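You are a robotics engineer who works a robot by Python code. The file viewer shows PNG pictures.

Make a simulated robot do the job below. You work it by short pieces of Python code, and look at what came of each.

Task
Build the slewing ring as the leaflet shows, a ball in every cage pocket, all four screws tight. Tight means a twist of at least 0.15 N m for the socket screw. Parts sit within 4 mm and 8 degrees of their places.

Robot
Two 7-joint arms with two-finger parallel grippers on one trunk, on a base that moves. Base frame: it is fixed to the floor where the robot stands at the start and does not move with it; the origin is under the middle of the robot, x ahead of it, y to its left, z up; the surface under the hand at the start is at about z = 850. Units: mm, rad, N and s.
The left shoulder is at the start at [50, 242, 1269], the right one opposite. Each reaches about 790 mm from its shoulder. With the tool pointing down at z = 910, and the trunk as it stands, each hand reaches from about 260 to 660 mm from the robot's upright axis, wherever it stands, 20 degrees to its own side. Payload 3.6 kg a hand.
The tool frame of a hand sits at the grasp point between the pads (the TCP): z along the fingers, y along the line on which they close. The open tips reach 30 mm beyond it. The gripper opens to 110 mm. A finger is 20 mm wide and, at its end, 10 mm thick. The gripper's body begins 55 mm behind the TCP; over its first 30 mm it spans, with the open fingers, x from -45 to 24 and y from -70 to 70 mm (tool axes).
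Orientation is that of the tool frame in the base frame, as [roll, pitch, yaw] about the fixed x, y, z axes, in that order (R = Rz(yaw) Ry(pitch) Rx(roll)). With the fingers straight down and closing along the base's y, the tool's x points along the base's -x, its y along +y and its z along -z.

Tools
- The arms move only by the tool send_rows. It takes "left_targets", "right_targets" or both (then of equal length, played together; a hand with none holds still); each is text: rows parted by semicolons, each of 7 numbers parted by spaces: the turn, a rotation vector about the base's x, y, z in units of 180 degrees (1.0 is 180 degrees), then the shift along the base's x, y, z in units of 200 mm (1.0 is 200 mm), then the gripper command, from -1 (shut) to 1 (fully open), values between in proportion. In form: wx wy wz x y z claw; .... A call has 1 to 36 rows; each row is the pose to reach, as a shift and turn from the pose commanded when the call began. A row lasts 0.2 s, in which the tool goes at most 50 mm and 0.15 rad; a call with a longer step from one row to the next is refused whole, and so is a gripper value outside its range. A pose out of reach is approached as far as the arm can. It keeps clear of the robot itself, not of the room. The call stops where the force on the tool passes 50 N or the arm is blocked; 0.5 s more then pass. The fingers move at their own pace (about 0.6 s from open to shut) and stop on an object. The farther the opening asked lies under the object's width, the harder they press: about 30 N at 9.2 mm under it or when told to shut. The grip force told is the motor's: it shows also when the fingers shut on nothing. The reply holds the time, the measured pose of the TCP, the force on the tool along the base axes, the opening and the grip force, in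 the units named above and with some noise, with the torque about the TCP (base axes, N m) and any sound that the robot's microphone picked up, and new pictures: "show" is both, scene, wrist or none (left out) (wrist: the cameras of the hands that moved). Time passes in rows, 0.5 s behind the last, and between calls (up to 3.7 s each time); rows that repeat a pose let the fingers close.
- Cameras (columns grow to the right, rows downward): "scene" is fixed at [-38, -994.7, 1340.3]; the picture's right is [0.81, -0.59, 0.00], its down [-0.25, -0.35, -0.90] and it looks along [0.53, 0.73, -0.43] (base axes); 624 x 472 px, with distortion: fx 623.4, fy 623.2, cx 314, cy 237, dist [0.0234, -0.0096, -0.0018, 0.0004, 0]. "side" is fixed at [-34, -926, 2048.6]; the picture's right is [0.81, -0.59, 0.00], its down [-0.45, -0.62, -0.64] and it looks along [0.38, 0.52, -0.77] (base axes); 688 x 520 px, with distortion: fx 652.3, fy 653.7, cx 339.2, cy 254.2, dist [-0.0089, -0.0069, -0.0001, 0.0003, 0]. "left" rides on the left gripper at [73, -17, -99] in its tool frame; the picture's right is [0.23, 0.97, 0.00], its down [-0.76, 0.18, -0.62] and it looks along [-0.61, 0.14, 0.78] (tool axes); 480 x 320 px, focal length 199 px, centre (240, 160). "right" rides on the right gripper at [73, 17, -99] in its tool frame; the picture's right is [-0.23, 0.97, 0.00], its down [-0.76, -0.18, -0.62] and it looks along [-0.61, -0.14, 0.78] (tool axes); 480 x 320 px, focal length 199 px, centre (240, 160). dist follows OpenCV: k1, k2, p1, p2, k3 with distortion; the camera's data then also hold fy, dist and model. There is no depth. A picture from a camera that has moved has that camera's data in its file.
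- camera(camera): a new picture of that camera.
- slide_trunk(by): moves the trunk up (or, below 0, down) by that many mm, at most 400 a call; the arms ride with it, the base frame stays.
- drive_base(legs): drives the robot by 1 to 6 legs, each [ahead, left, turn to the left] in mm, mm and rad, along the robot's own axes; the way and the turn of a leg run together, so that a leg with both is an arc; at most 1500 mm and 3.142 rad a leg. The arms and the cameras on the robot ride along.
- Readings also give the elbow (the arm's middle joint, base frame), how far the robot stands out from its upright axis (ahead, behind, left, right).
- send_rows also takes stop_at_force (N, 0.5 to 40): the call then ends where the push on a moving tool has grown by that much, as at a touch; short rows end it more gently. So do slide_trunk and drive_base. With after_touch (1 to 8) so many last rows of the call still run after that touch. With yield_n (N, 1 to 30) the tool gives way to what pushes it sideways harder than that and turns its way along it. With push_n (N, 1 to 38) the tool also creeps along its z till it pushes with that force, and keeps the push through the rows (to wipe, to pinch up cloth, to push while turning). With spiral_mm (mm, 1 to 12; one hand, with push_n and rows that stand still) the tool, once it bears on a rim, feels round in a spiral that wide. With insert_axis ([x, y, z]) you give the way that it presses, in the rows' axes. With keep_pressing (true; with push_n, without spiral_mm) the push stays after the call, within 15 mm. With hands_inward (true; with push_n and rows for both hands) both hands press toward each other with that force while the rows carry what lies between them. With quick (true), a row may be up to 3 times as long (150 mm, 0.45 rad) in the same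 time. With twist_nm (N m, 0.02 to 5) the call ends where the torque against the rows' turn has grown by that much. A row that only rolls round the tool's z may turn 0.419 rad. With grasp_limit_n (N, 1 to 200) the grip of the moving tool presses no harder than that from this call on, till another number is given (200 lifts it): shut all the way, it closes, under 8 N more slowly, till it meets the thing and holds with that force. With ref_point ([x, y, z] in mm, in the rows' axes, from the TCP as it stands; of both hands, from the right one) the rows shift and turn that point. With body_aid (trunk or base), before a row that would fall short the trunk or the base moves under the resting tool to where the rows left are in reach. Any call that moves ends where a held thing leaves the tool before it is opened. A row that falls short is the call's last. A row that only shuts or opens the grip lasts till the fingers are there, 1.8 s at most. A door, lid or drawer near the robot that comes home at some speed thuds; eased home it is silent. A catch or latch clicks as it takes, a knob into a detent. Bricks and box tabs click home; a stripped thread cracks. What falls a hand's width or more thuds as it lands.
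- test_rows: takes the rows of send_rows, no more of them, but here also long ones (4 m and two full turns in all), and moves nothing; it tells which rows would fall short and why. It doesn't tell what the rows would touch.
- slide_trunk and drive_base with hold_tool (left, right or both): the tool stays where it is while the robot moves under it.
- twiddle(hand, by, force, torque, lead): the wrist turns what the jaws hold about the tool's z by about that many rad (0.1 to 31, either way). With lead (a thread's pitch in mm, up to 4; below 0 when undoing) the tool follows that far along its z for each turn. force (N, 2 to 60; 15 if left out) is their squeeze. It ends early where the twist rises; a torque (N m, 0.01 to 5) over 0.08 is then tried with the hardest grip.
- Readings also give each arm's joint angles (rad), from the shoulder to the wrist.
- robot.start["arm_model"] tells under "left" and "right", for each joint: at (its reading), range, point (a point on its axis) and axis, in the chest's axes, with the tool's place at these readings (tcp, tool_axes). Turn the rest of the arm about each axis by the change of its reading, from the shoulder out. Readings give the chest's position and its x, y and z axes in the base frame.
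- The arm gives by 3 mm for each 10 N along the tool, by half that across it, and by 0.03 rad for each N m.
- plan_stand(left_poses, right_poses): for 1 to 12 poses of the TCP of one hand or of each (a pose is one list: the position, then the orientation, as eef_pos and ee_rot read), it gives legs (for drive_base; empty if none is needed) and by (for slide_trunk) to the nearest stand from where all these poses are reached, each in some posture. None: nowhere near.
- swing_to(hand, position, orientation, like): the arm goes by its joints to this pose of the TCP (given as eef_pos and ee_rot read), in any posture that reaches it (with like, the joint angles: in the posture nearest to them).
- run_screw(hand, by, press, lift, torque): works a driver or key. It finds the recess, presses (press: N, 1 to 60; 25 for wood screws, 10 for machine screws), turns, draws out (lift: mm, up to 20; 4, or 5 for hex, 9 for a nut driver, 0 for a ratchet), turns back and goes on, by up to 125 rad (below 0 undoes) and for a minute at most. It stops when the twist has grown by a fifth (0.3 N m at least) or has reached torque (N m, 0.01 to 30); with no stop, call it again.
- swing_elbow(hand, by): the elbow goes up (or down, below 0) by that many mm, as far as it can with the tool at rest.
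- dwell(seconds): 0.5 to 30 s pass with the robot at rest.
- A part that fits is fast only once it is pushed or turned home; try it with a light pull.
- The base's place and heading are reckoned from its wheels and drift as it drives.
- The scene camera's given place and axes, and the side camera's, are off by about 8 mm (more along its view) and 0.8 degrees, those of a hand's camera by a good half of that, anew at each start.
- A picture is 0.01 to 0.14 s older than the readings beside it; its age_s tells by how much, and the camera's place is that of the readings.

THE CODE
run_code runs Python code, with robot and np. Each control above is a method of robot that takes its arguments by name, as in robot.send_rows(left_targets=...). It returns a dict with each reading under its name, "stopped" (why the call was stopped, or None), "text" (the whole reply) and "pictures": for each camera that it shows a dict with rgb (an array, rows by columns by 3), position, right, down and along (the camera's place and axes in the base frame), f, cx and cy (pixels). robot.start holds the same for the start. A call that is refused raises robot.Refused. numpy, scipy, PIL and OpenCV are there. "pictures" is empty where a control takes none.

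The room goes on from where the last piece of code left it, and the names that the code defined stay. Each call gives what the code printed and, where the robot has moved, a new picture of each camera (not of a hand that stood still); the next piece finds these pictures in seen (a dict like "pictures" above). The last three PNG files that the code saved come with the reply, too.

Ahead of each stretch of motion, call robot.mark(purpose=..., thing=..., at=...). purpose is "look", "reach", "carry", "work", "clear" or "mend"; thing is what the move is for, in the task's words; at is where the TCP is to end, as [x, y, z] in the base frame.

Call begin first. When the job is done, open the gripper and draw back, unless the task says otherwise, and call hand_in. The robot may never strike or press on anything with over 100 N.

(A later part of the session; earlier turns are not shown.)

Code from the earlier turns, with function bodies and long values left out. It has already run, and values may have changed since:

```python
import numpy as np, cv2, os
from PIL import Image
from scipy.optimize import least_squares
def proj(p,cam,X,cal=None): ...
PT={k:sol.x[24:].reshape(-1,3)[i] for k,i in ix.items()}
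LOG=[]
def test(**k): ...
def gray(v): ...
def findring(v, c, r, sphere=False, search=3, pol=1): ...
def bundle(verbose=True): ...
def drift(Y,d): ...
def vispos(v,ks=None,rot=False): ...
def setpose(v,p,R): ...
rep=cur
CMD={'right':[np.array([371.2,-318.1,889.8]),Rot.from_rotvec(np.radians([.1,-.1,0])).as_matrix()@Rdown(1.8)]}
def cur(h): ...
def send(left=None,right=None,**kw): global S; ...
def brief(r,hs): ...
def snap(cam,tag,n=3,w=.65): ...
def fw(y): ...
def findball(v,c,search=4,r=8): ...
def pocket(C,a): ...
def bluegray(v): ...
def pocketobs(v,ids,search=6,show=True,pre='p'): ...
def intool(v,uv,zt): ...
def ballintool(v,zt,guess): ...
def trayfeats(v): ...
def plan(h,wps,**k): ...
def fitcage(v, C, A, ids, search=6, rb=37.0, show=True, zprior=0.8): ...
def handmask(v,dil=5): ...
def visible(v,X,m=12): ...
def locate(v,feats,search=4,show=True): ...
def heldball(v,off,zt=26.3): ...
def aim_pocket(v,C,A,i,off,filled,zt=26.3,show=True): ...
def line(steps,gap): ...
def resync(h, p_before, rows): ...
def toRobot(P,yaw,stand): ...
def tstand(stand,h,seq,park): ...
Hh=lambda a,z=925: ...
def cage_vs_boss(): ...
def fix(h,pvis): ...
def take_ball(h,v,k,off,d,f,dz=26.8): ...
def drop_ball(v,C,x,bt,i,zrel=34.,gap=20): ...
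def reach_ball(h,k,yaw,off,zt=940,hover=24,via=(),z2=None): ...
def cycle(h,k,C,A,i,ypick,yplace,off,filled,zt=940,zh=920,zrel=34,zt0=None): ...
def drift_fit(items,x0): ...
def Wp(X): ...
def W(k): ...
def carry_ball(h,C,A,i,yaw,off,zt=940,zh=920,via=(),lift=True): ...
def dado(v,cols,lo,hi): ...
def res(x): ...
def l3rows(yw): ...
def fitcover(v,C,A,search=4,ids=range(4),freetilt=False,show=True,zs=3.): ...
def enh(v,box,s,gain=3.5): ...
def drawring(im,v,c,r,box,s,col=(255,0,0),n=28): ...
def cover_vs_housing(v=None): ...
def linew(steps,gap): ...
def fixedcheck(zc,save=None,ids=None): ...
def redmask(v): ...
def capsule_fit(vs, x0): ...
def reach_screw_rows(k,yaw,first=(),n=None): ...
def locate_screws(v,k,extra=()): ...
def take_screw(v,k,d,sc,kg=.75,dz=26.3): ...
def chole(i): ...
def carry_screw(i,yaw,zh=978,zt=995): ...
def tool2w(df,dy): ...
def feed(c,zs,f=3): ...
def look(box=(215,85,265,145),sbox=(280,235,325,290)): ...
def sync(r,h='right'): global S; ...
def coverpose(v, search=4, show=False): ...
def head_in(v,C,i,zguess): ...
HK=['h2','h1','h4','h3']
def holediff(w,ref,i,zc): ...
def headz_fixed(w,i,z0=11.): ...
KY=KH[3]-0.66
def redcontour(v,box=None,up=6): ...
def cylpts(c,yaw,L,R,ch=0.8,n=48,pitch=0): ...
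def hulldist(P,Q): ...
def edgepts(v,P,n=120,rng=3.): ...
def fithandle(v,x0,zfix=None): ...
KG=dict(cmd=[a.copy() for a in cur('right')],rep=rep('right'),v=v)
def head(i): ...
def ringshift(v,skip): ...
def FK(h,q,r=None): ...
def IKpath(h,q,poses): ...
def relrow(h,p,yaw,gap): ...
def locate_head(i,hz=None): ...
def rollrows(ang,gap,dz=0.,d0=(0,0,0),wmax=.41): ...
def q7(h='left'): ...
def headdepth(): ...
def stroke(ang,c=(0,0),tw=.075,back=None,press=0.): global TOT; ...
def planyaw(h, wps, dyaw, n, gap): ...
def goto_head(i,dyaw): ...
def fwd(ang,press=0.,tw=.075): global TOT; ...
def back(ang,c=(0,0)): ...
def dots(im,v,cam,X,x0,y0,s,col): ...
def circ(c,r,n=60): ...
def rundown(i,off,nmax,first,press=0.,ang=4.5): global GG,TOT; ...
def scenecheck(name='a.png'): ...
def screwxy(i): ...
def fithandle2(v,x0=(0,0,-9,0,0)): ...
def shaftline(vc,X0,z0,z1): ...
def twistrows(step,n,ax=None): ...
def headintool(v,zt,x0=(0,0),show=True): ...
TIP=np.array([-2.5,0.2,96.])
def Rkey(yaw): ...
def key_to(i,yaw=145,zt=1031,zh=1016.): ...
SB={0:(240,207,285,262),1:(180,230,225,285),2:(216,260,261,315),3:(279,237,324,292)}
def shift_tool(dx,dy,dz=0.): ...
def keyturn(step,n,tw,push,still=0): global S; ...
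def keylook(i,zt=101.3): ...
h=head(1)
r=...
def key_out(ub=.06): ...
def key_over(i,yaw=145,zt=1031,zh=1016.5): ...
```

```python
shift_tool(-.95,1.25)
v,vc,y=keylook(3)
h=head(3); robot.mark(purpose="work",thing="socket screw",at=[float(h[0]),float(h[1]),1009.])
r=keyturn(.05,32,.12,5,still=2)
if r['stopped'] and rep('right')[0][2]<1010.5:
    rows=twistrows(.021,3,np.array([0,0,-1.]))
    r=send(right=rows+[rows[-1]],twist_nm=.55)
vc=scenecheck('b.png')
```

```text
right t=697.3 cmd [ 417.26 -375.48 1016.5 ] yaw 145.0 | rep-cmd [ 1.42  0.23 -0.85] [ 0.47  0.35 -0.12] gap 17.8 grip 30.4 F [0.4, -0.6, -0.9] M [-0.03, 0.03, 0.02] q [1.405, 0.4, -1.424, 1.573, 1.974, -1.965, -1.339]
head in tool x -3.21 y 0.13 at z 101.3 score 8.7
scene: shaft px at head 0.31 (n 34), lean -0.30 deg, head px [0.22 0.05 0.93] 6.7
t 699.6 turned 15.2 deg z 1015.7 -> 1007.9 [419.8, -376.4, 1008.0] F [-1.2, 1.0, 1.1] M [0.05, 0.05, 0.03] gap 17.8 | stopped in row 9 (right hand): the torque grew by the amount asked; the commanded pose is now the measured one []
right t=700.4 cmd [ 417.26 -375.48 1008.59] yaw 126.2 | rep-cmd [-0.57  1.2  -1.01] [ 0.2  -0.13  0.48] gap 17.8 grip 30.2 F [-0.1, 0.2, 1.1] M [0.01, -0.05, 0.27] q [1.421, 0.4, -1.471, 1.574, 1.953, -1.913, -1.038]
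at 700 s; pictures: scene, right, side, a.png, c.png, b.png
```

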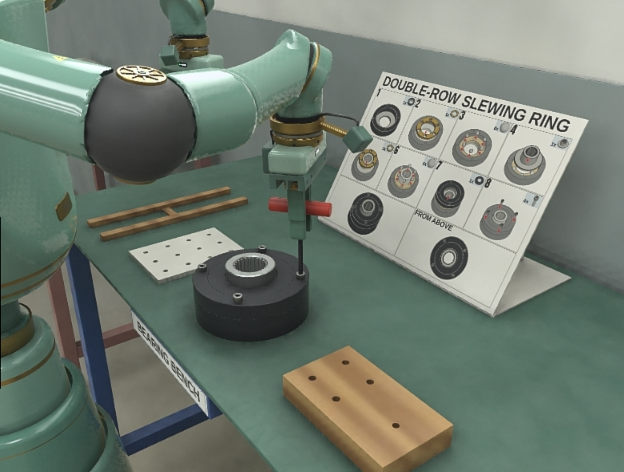

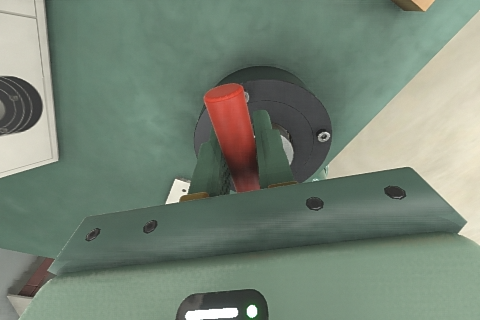

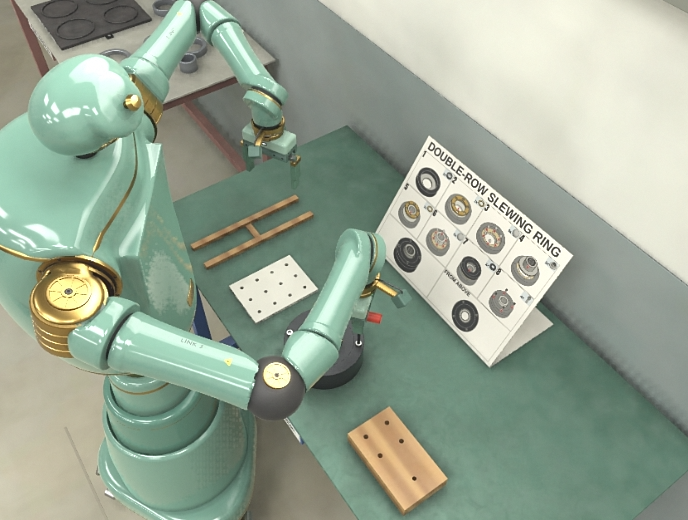

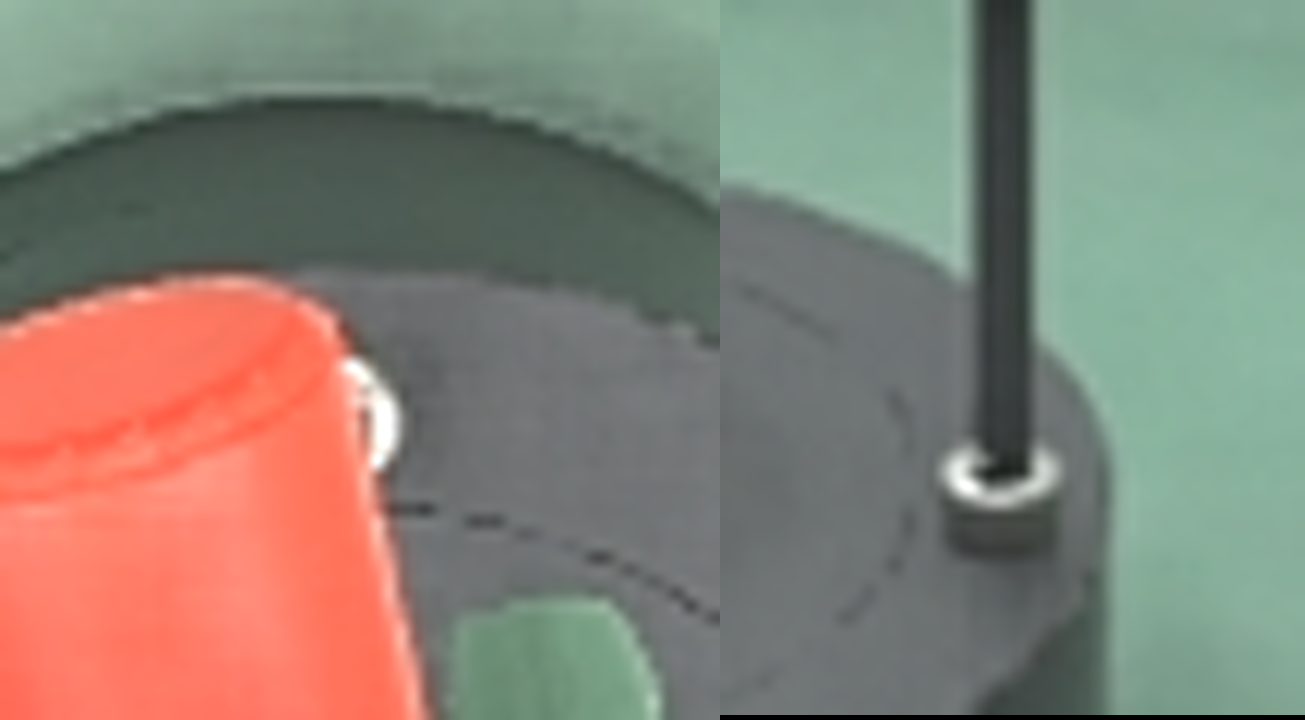

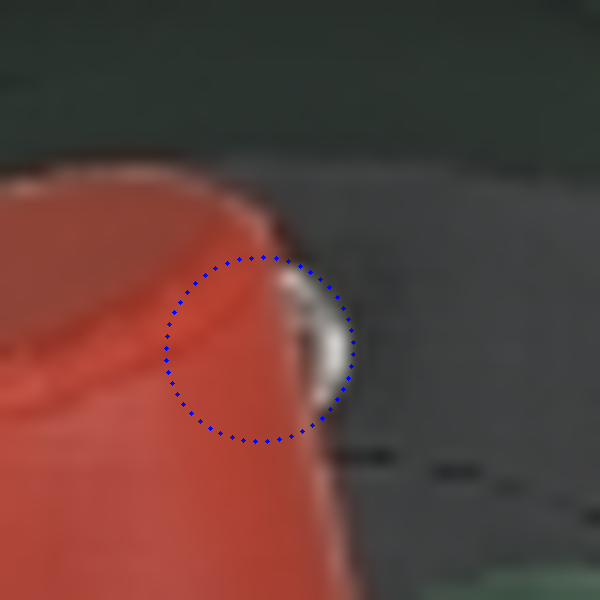

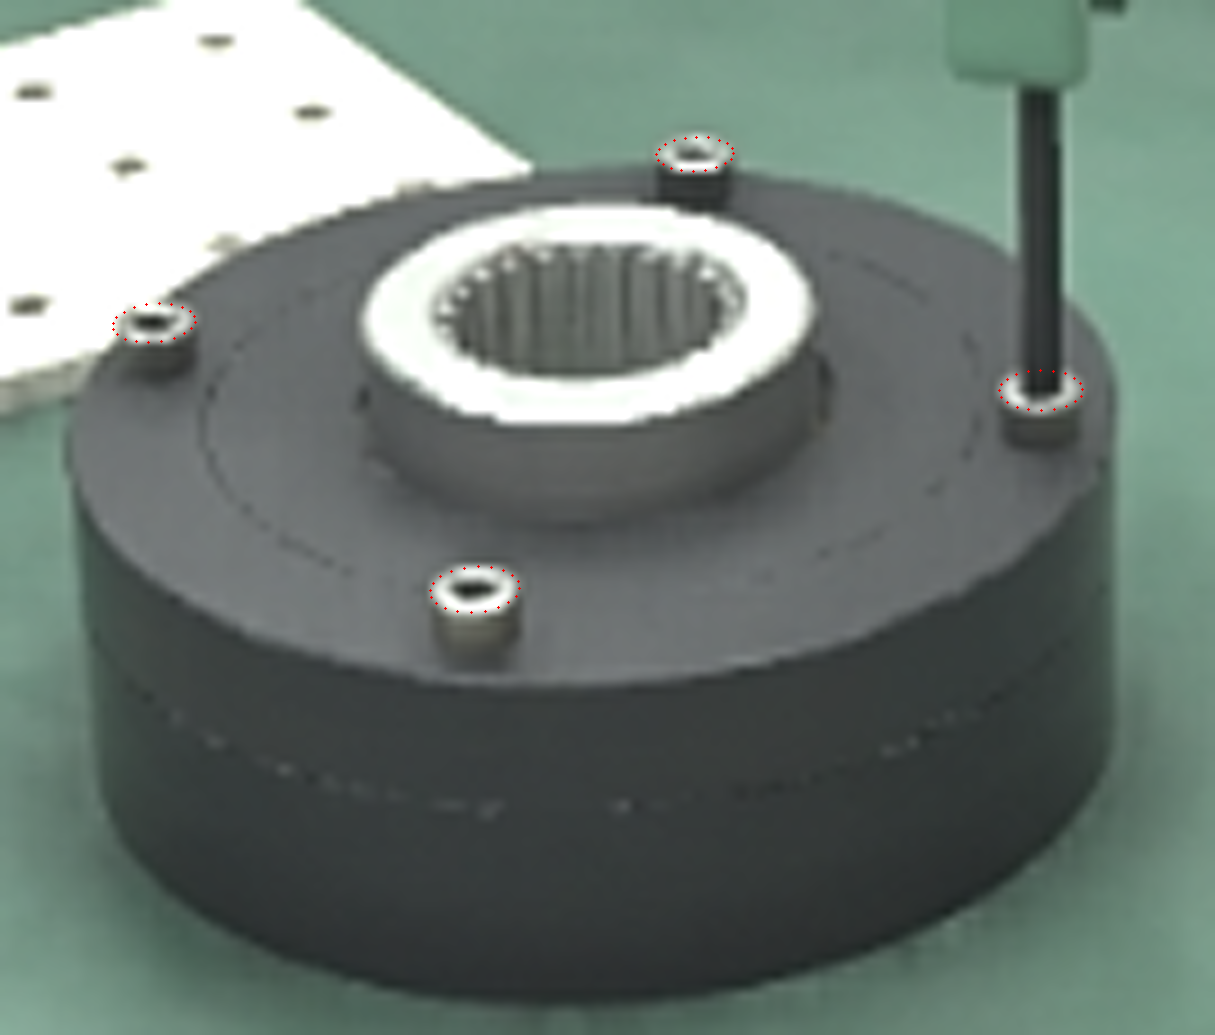

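```python
CMD['right'][0][:2]=screwxy(3)-(cur('right')[1]@TIP)[:2]+[-.3,.2]
key_out()
p,R=cur('right'); Rn=Rkey(KY); kh=W('kh'); t=kh[:2]-(Rn@TIP)[:2]
robot.mark(purpose="carry",thing="hex key",at=[float(t[0]),float(t[1]),947.])
rows=plan('right',[(np.r_[p[:2],1030],None,0,8),(np.r_[t+[4,14],1003],Rn,0,14),(np.r_[t,982],Rn,0)],v=36,w=.14)
tt=test(right=rows); print(len(rows),tt)
if tt=='every row is in reach':
    send(right=rows)
    v,vc=look(box=(215,60,275,120),sbox=(374,385,419,440))
    X=[];U=[]
    for j in ('s1','s2','s3','s4'):
        x=W(j)-[0,0,8]; uv,xx,s=findring(v,x,4.5,False,6,pol=1); print(j,xx,round(s,1)); X.append(x);U.append(uv)
    X=np.array(X);U=np.array(U)
    s=least_squares(lambda t:np.r_[((proj(v,'right',X-t)-U)/.3).ravel(),t/[3,3,1.]],np.zeros(3),loss='soft_l1'); d=s.x
    print('shift',d,'hole in tool',v['tool'][1].T@(kh-d-v['tool'][0]))
    o=shaftline(vc,PT['kh'],888,935); print(np.round(o[::4],2),np.polyfit(o[:,0]-877,o[:,1],1))
    print(findring(vc,PT['kh'],4.2,False,2.5,pol=1))
```

```text
right t=701.7 cmd [ 418.45 -374.91 1017.59] yaw 129.7 | rep-cmd [-0.28  0.18  0.56] [ 0.34 -0.08 -0.17] gap 17.8 grip 29.8 F [0.3, -0.1, 0.1] M [-0.01, 0.01, 0.01] q [1.436, 0.401, -1.464, 1.58, 1.977, -1.932, -1.073]
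20 every row is in reach
right t=706.1 cmd [ 336.05 -646.92  982.  ] yaw -2.1 | rep-cmd [-1.66 -0.17 -1.22] [-0.54 -0.32  0.15] gap 17.8 grip 30.1 F [0.3, 0.3, 0.1] M [0.03, -0.03, -0.03] q [1.485, 0.724, -1.597, 1.087, 2.019, -1.684, 0.312]
s1 [ 1.4  -1.53  1.01] 8.6
s2 [ 0.76 -0.98  0.98] 8.8
s3 [ 0.74 -1.21  1.  ] 8.5
s4 [ 0.92 -1.34  0.99] 8.6
shift [ 0.9  -0.85  0.06] hole in tool [ -3.07   1.72 102.51]
[[888.     0.4    5.97]
 [894.     0.22   5.8 ]
 [900.     0.58   6.03]
 [906.     0.43   5.84]
 [912.     0.39   5.98]
 [918.     0.56   6.18]
 [924.     0.39   5.89]
 [930.     0.19   5.72]] [-0.01  0.62]
(array([396.05, 425.34]), array([ 0.06, -1.2 ,  0.99]), np.float64(6.283949375152588))
at 706 s; pictures: scene, right, side, a.png
```

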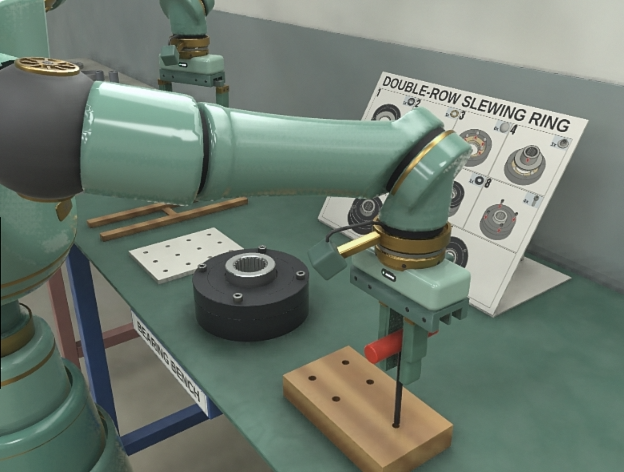

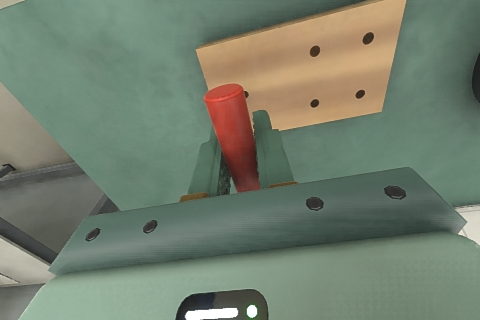

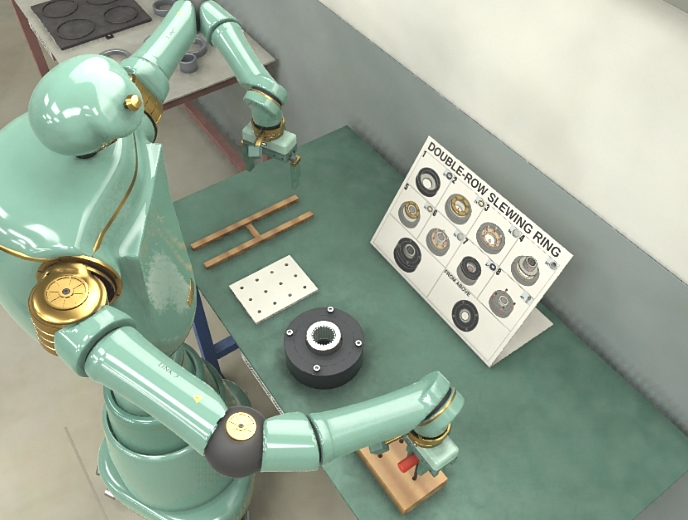

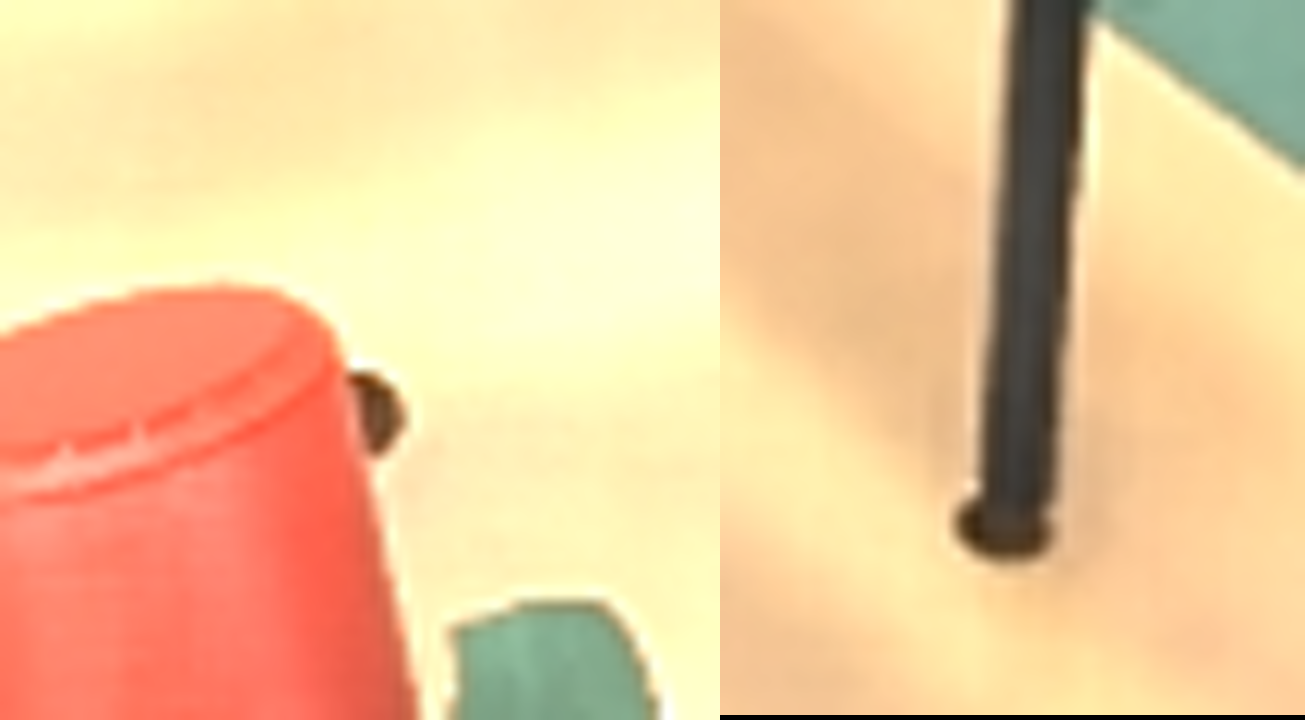

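```python
c=(0.1,1.7)
r=send(right=line([(c[0],c[1],z) for z in (-1,-3,-5.5,-8,-11)],0),stop_at_force=3)
if not r['stopped']:
    r,z=feed((0.2,0.),[-4,-9,-14,-18,-21,-23,-25,-26.5],4)
vc=snap('scene','x',n=5); Image.fromarray(enh(vc,(355,330,445,445),8,1.3)).save('a.png')
print(rep('right')[0],KG['rep'][0])
```

```text
right t=707.6 cmd [ 336.15 -645.22  971.  ] yaw -2.1 | rep-cmd [-0.57  0.14 -0.76] [-0.5  -0.3   0.18] gap 17.8 grip 30.4 F [-1.0, 0.5, 0.1] M [0.06, -0.05, -0.01] q [1.463, 0.716, -1.593, 1.075, 2.002, -1.66, 0.298]
right t=709.9 cmd [ 336.35 -645.22  944.5 ] yaw -2.1 | rep-cmd [-0.6  -0.76  1.89] [-0.5  -0.17  0.19] gap 17.8 grip 30.0 F [0.0, 0.7, -0.2] M [0.03, 0.02, 0.01] q [1.415, 0.688, -1.587, 1.023, 1.963, -1.609, 0.257]
STOPPED stopped in row 8 (right hand): the force on the tool changed by as much as was asked; the commanded pose now lies on the row's line, as far along as the tool got
sank 23.858879875963794 z 946.3851265847569
[ 335.75 -645.98  946.39] [ 336.88 -645.74  946.28]
at 710 s; pictures: scene, right, side, a.png
```

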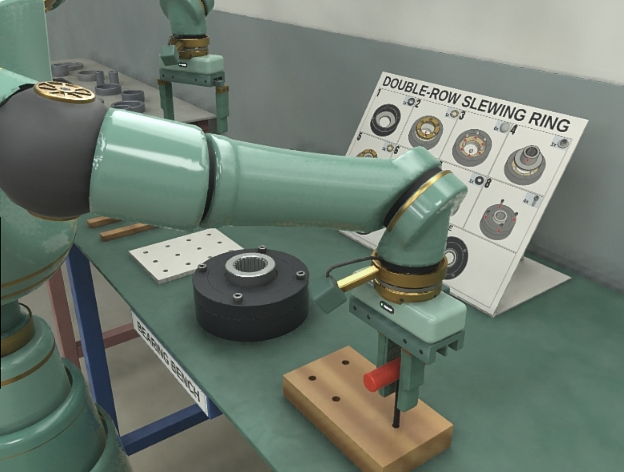

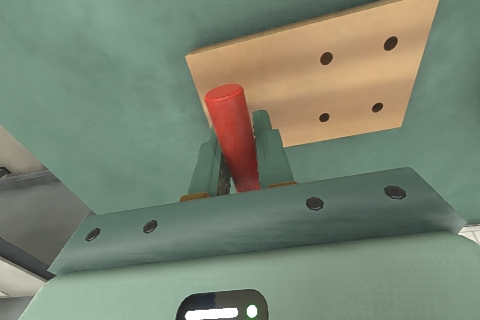

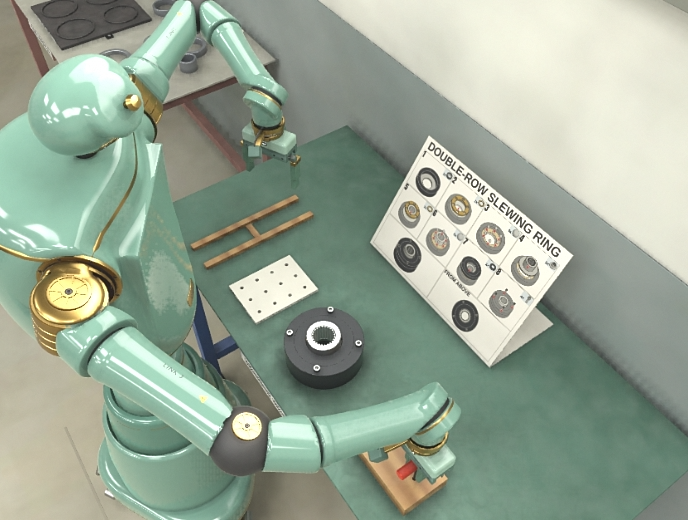

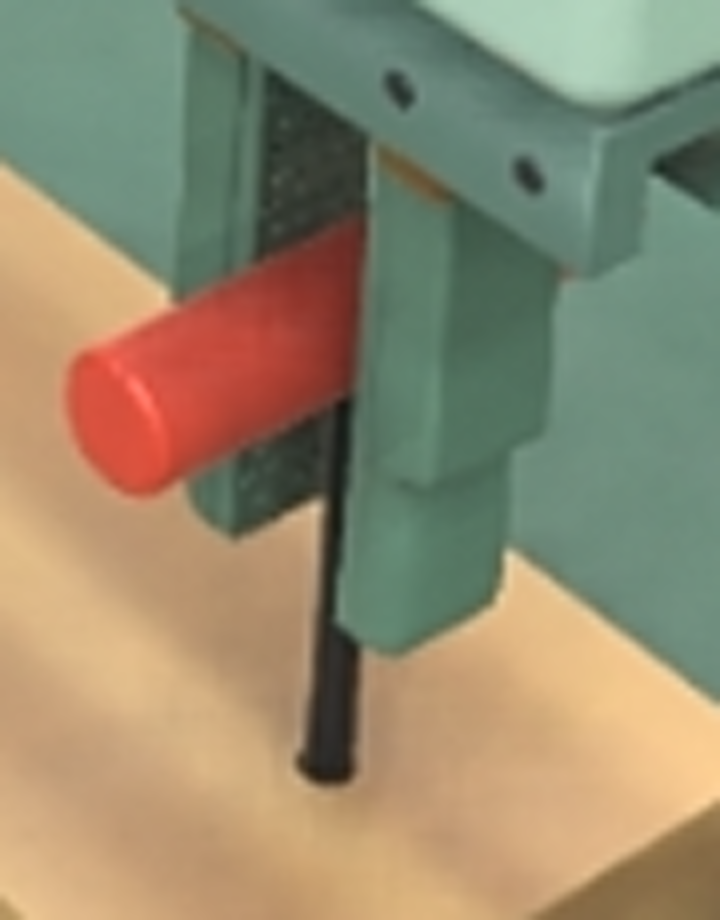

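```python
p,R=cur('right')
robot.mark(purpose="clear",thing="hex key",at=[float(p[0]),float(p[1]),1070.])
send(right=[[0,0,0,0,0,0,45/55-1]])
send(right=plan('right',[(np.r_[p[:2],1070],None,110)],v=36))
vc=scenecheck('a.png'); ws=snap('side','final',n=8)
for i in range(4): headz_fixed(ws,i,8)
Image.fromarray(enh(ws,(270,290,460,520),5,1.2)).save('b.png')
Image.fromarray(enh(ws,(365,130,560,370),5,1.0)).save('c.png')
print([l for r in LOG for l in r['text'].split('\n') if any(k in l.lower() for k in ('sound','thud','crack','heard','click'))])
```

```text
right t=710.5 cmd [ 336.35 -645.22  947.14] yaw -2.1 | rep-cmd [-0.17 -0.93 -1.32] [-0.49 -0.12  0.2 ] gap 44.9 grip 0.0 F [0.3, -0.2, -0.5] M [0.0, 0.02, 0.04] q [1.415, 0.686, -1.587, 1.021, 1.963, -1.609, 0.257]
right t=712.2 cmd [ 336.35 -645.22 1070.  ] yaw -2.1 | rep-cmd [-2.71 -0.15 -0.12] [-0.41  0.14  0.23] gap 110.0 grip 0.1 F [0.2, -0.1, 0.2] M [0.01, 0.0, 0.02] q [1.635, 0.75, -1.566, 1.143, 2.171, -1.923, 0.442]
side 0 head top over cover 8.15 miss 0.19 [ 0.19 -0.04  1.05] 10.5
side 1 head top over cover 8.75 miss 0.13 [ 0.11 -0.21  1.05] 11.5
side 2 head top over cover 8.85 miss 0.15 [-0.16 -0.22  1.07] 11.3
side 3 head top over cover 8.30 miss 0.05 [ 0.05 -0.07  1.07] 11.2
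[]
at 712 s; pictures: scene, right, side, a.png, b.png, c.png
```

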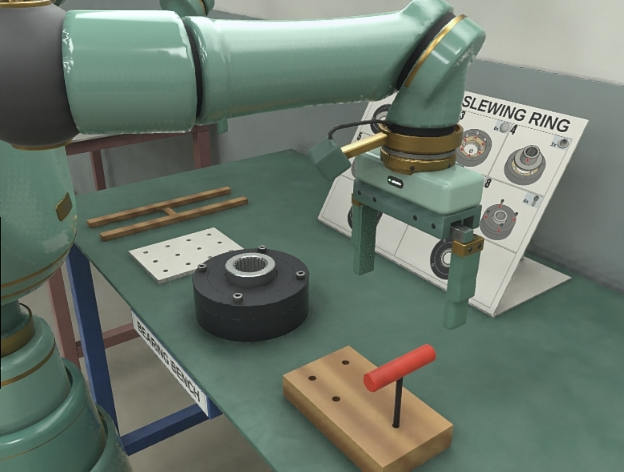

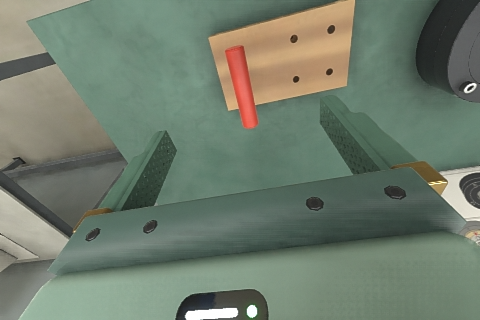

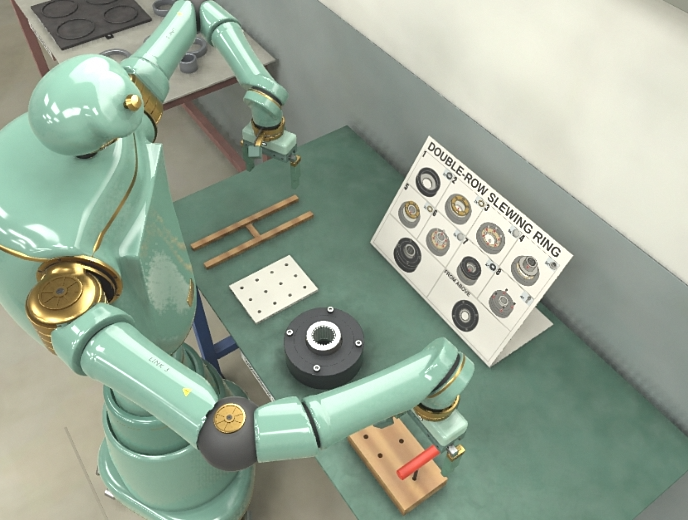

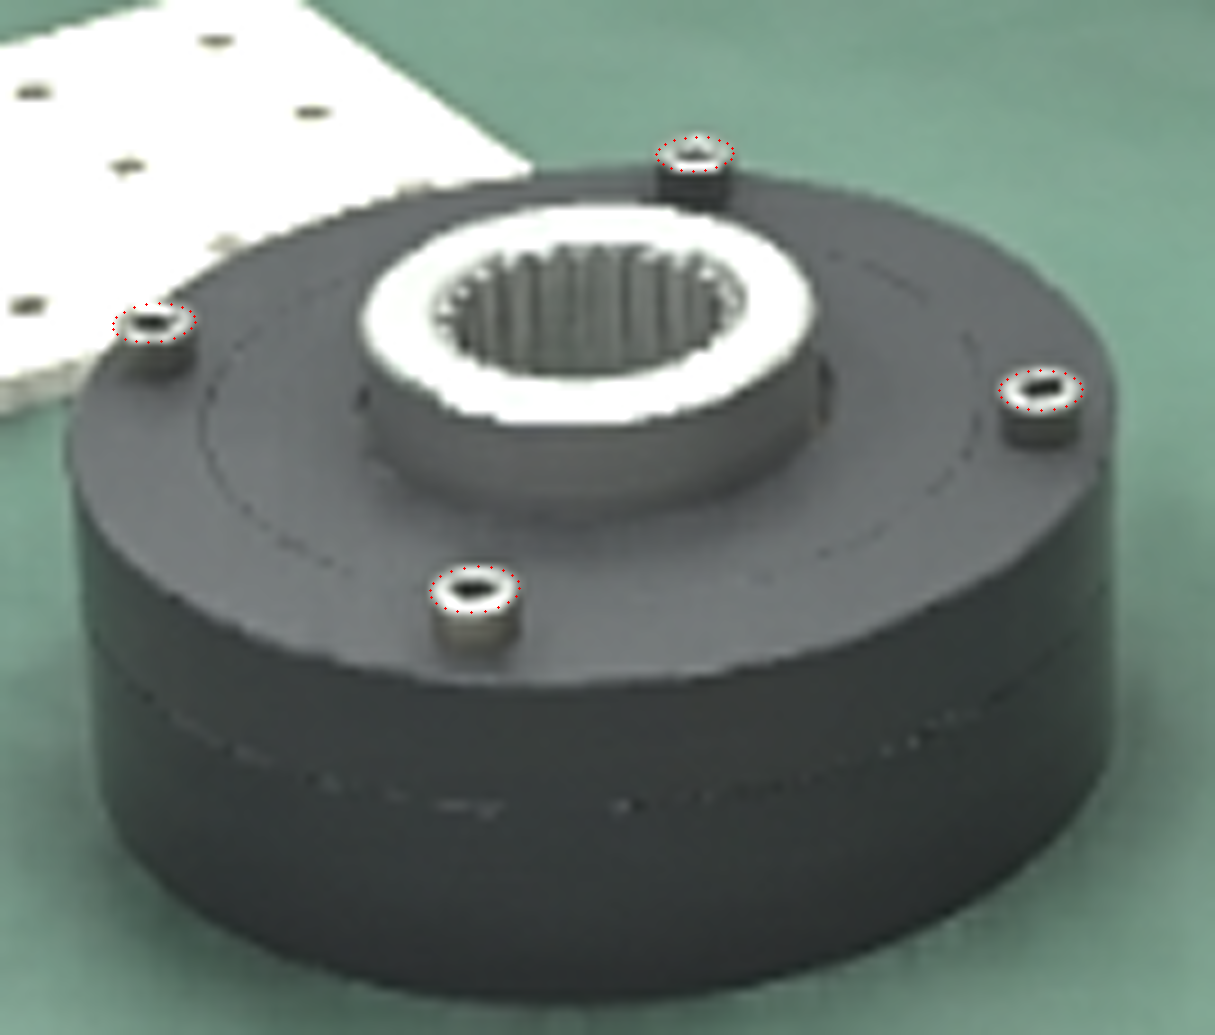

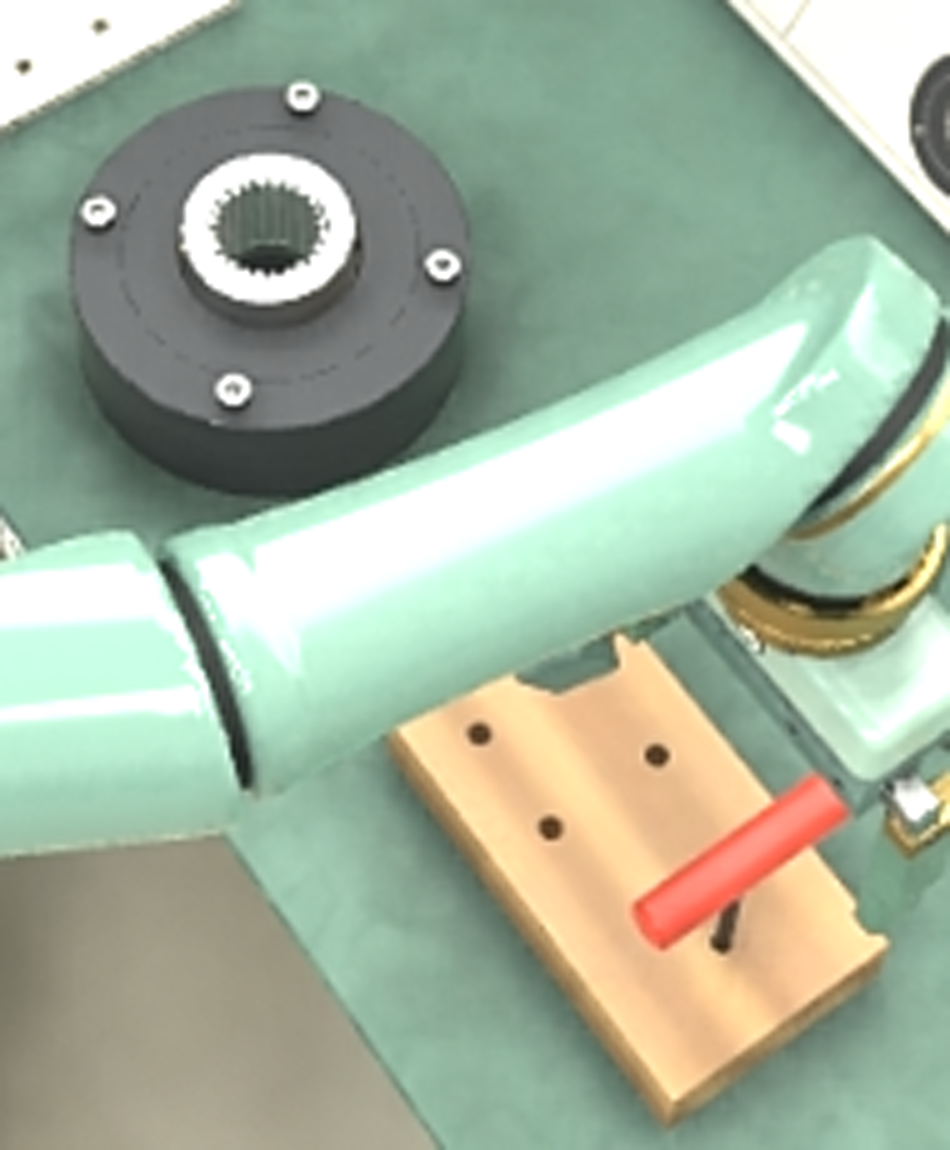

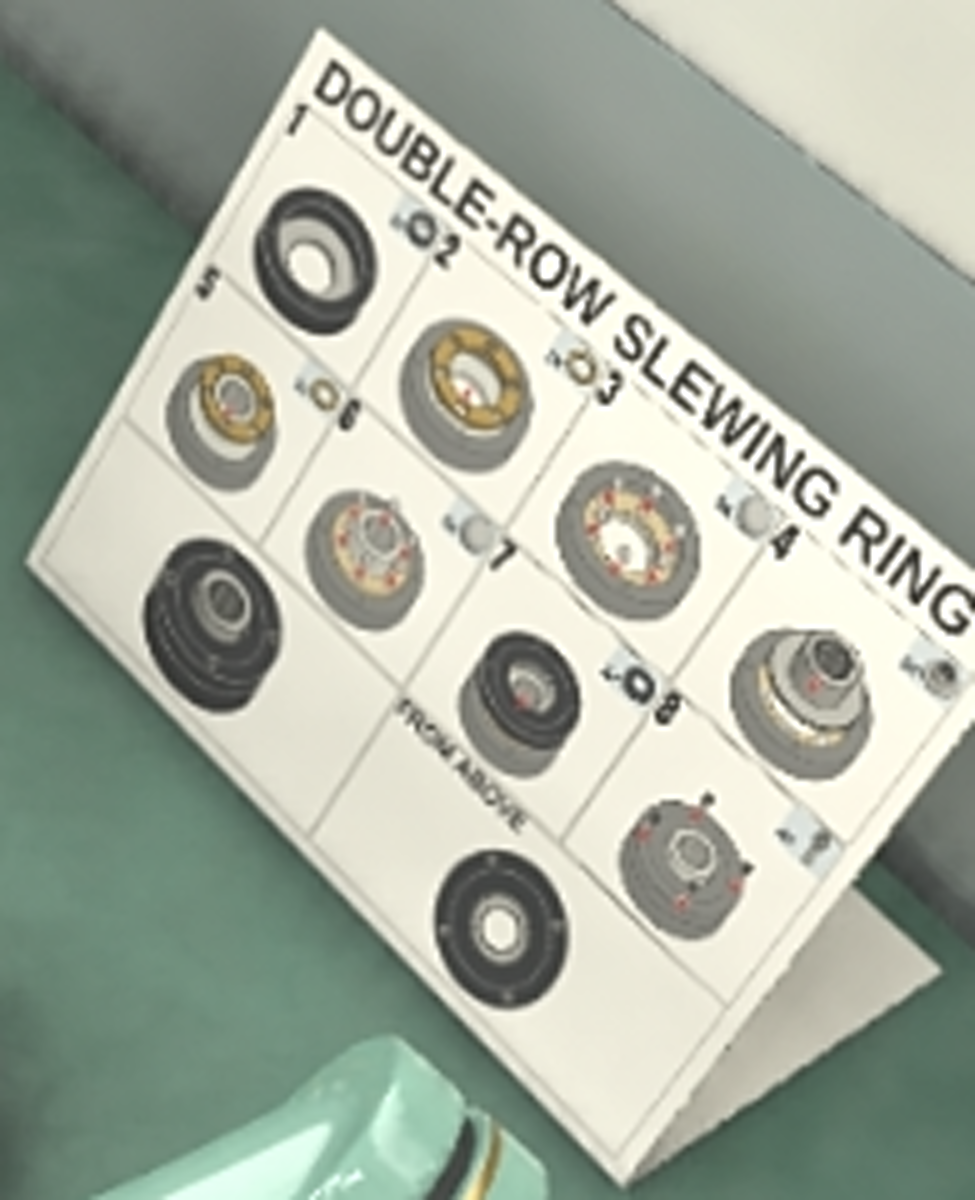

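Request:
hand_in()

```text
Handed in.
```

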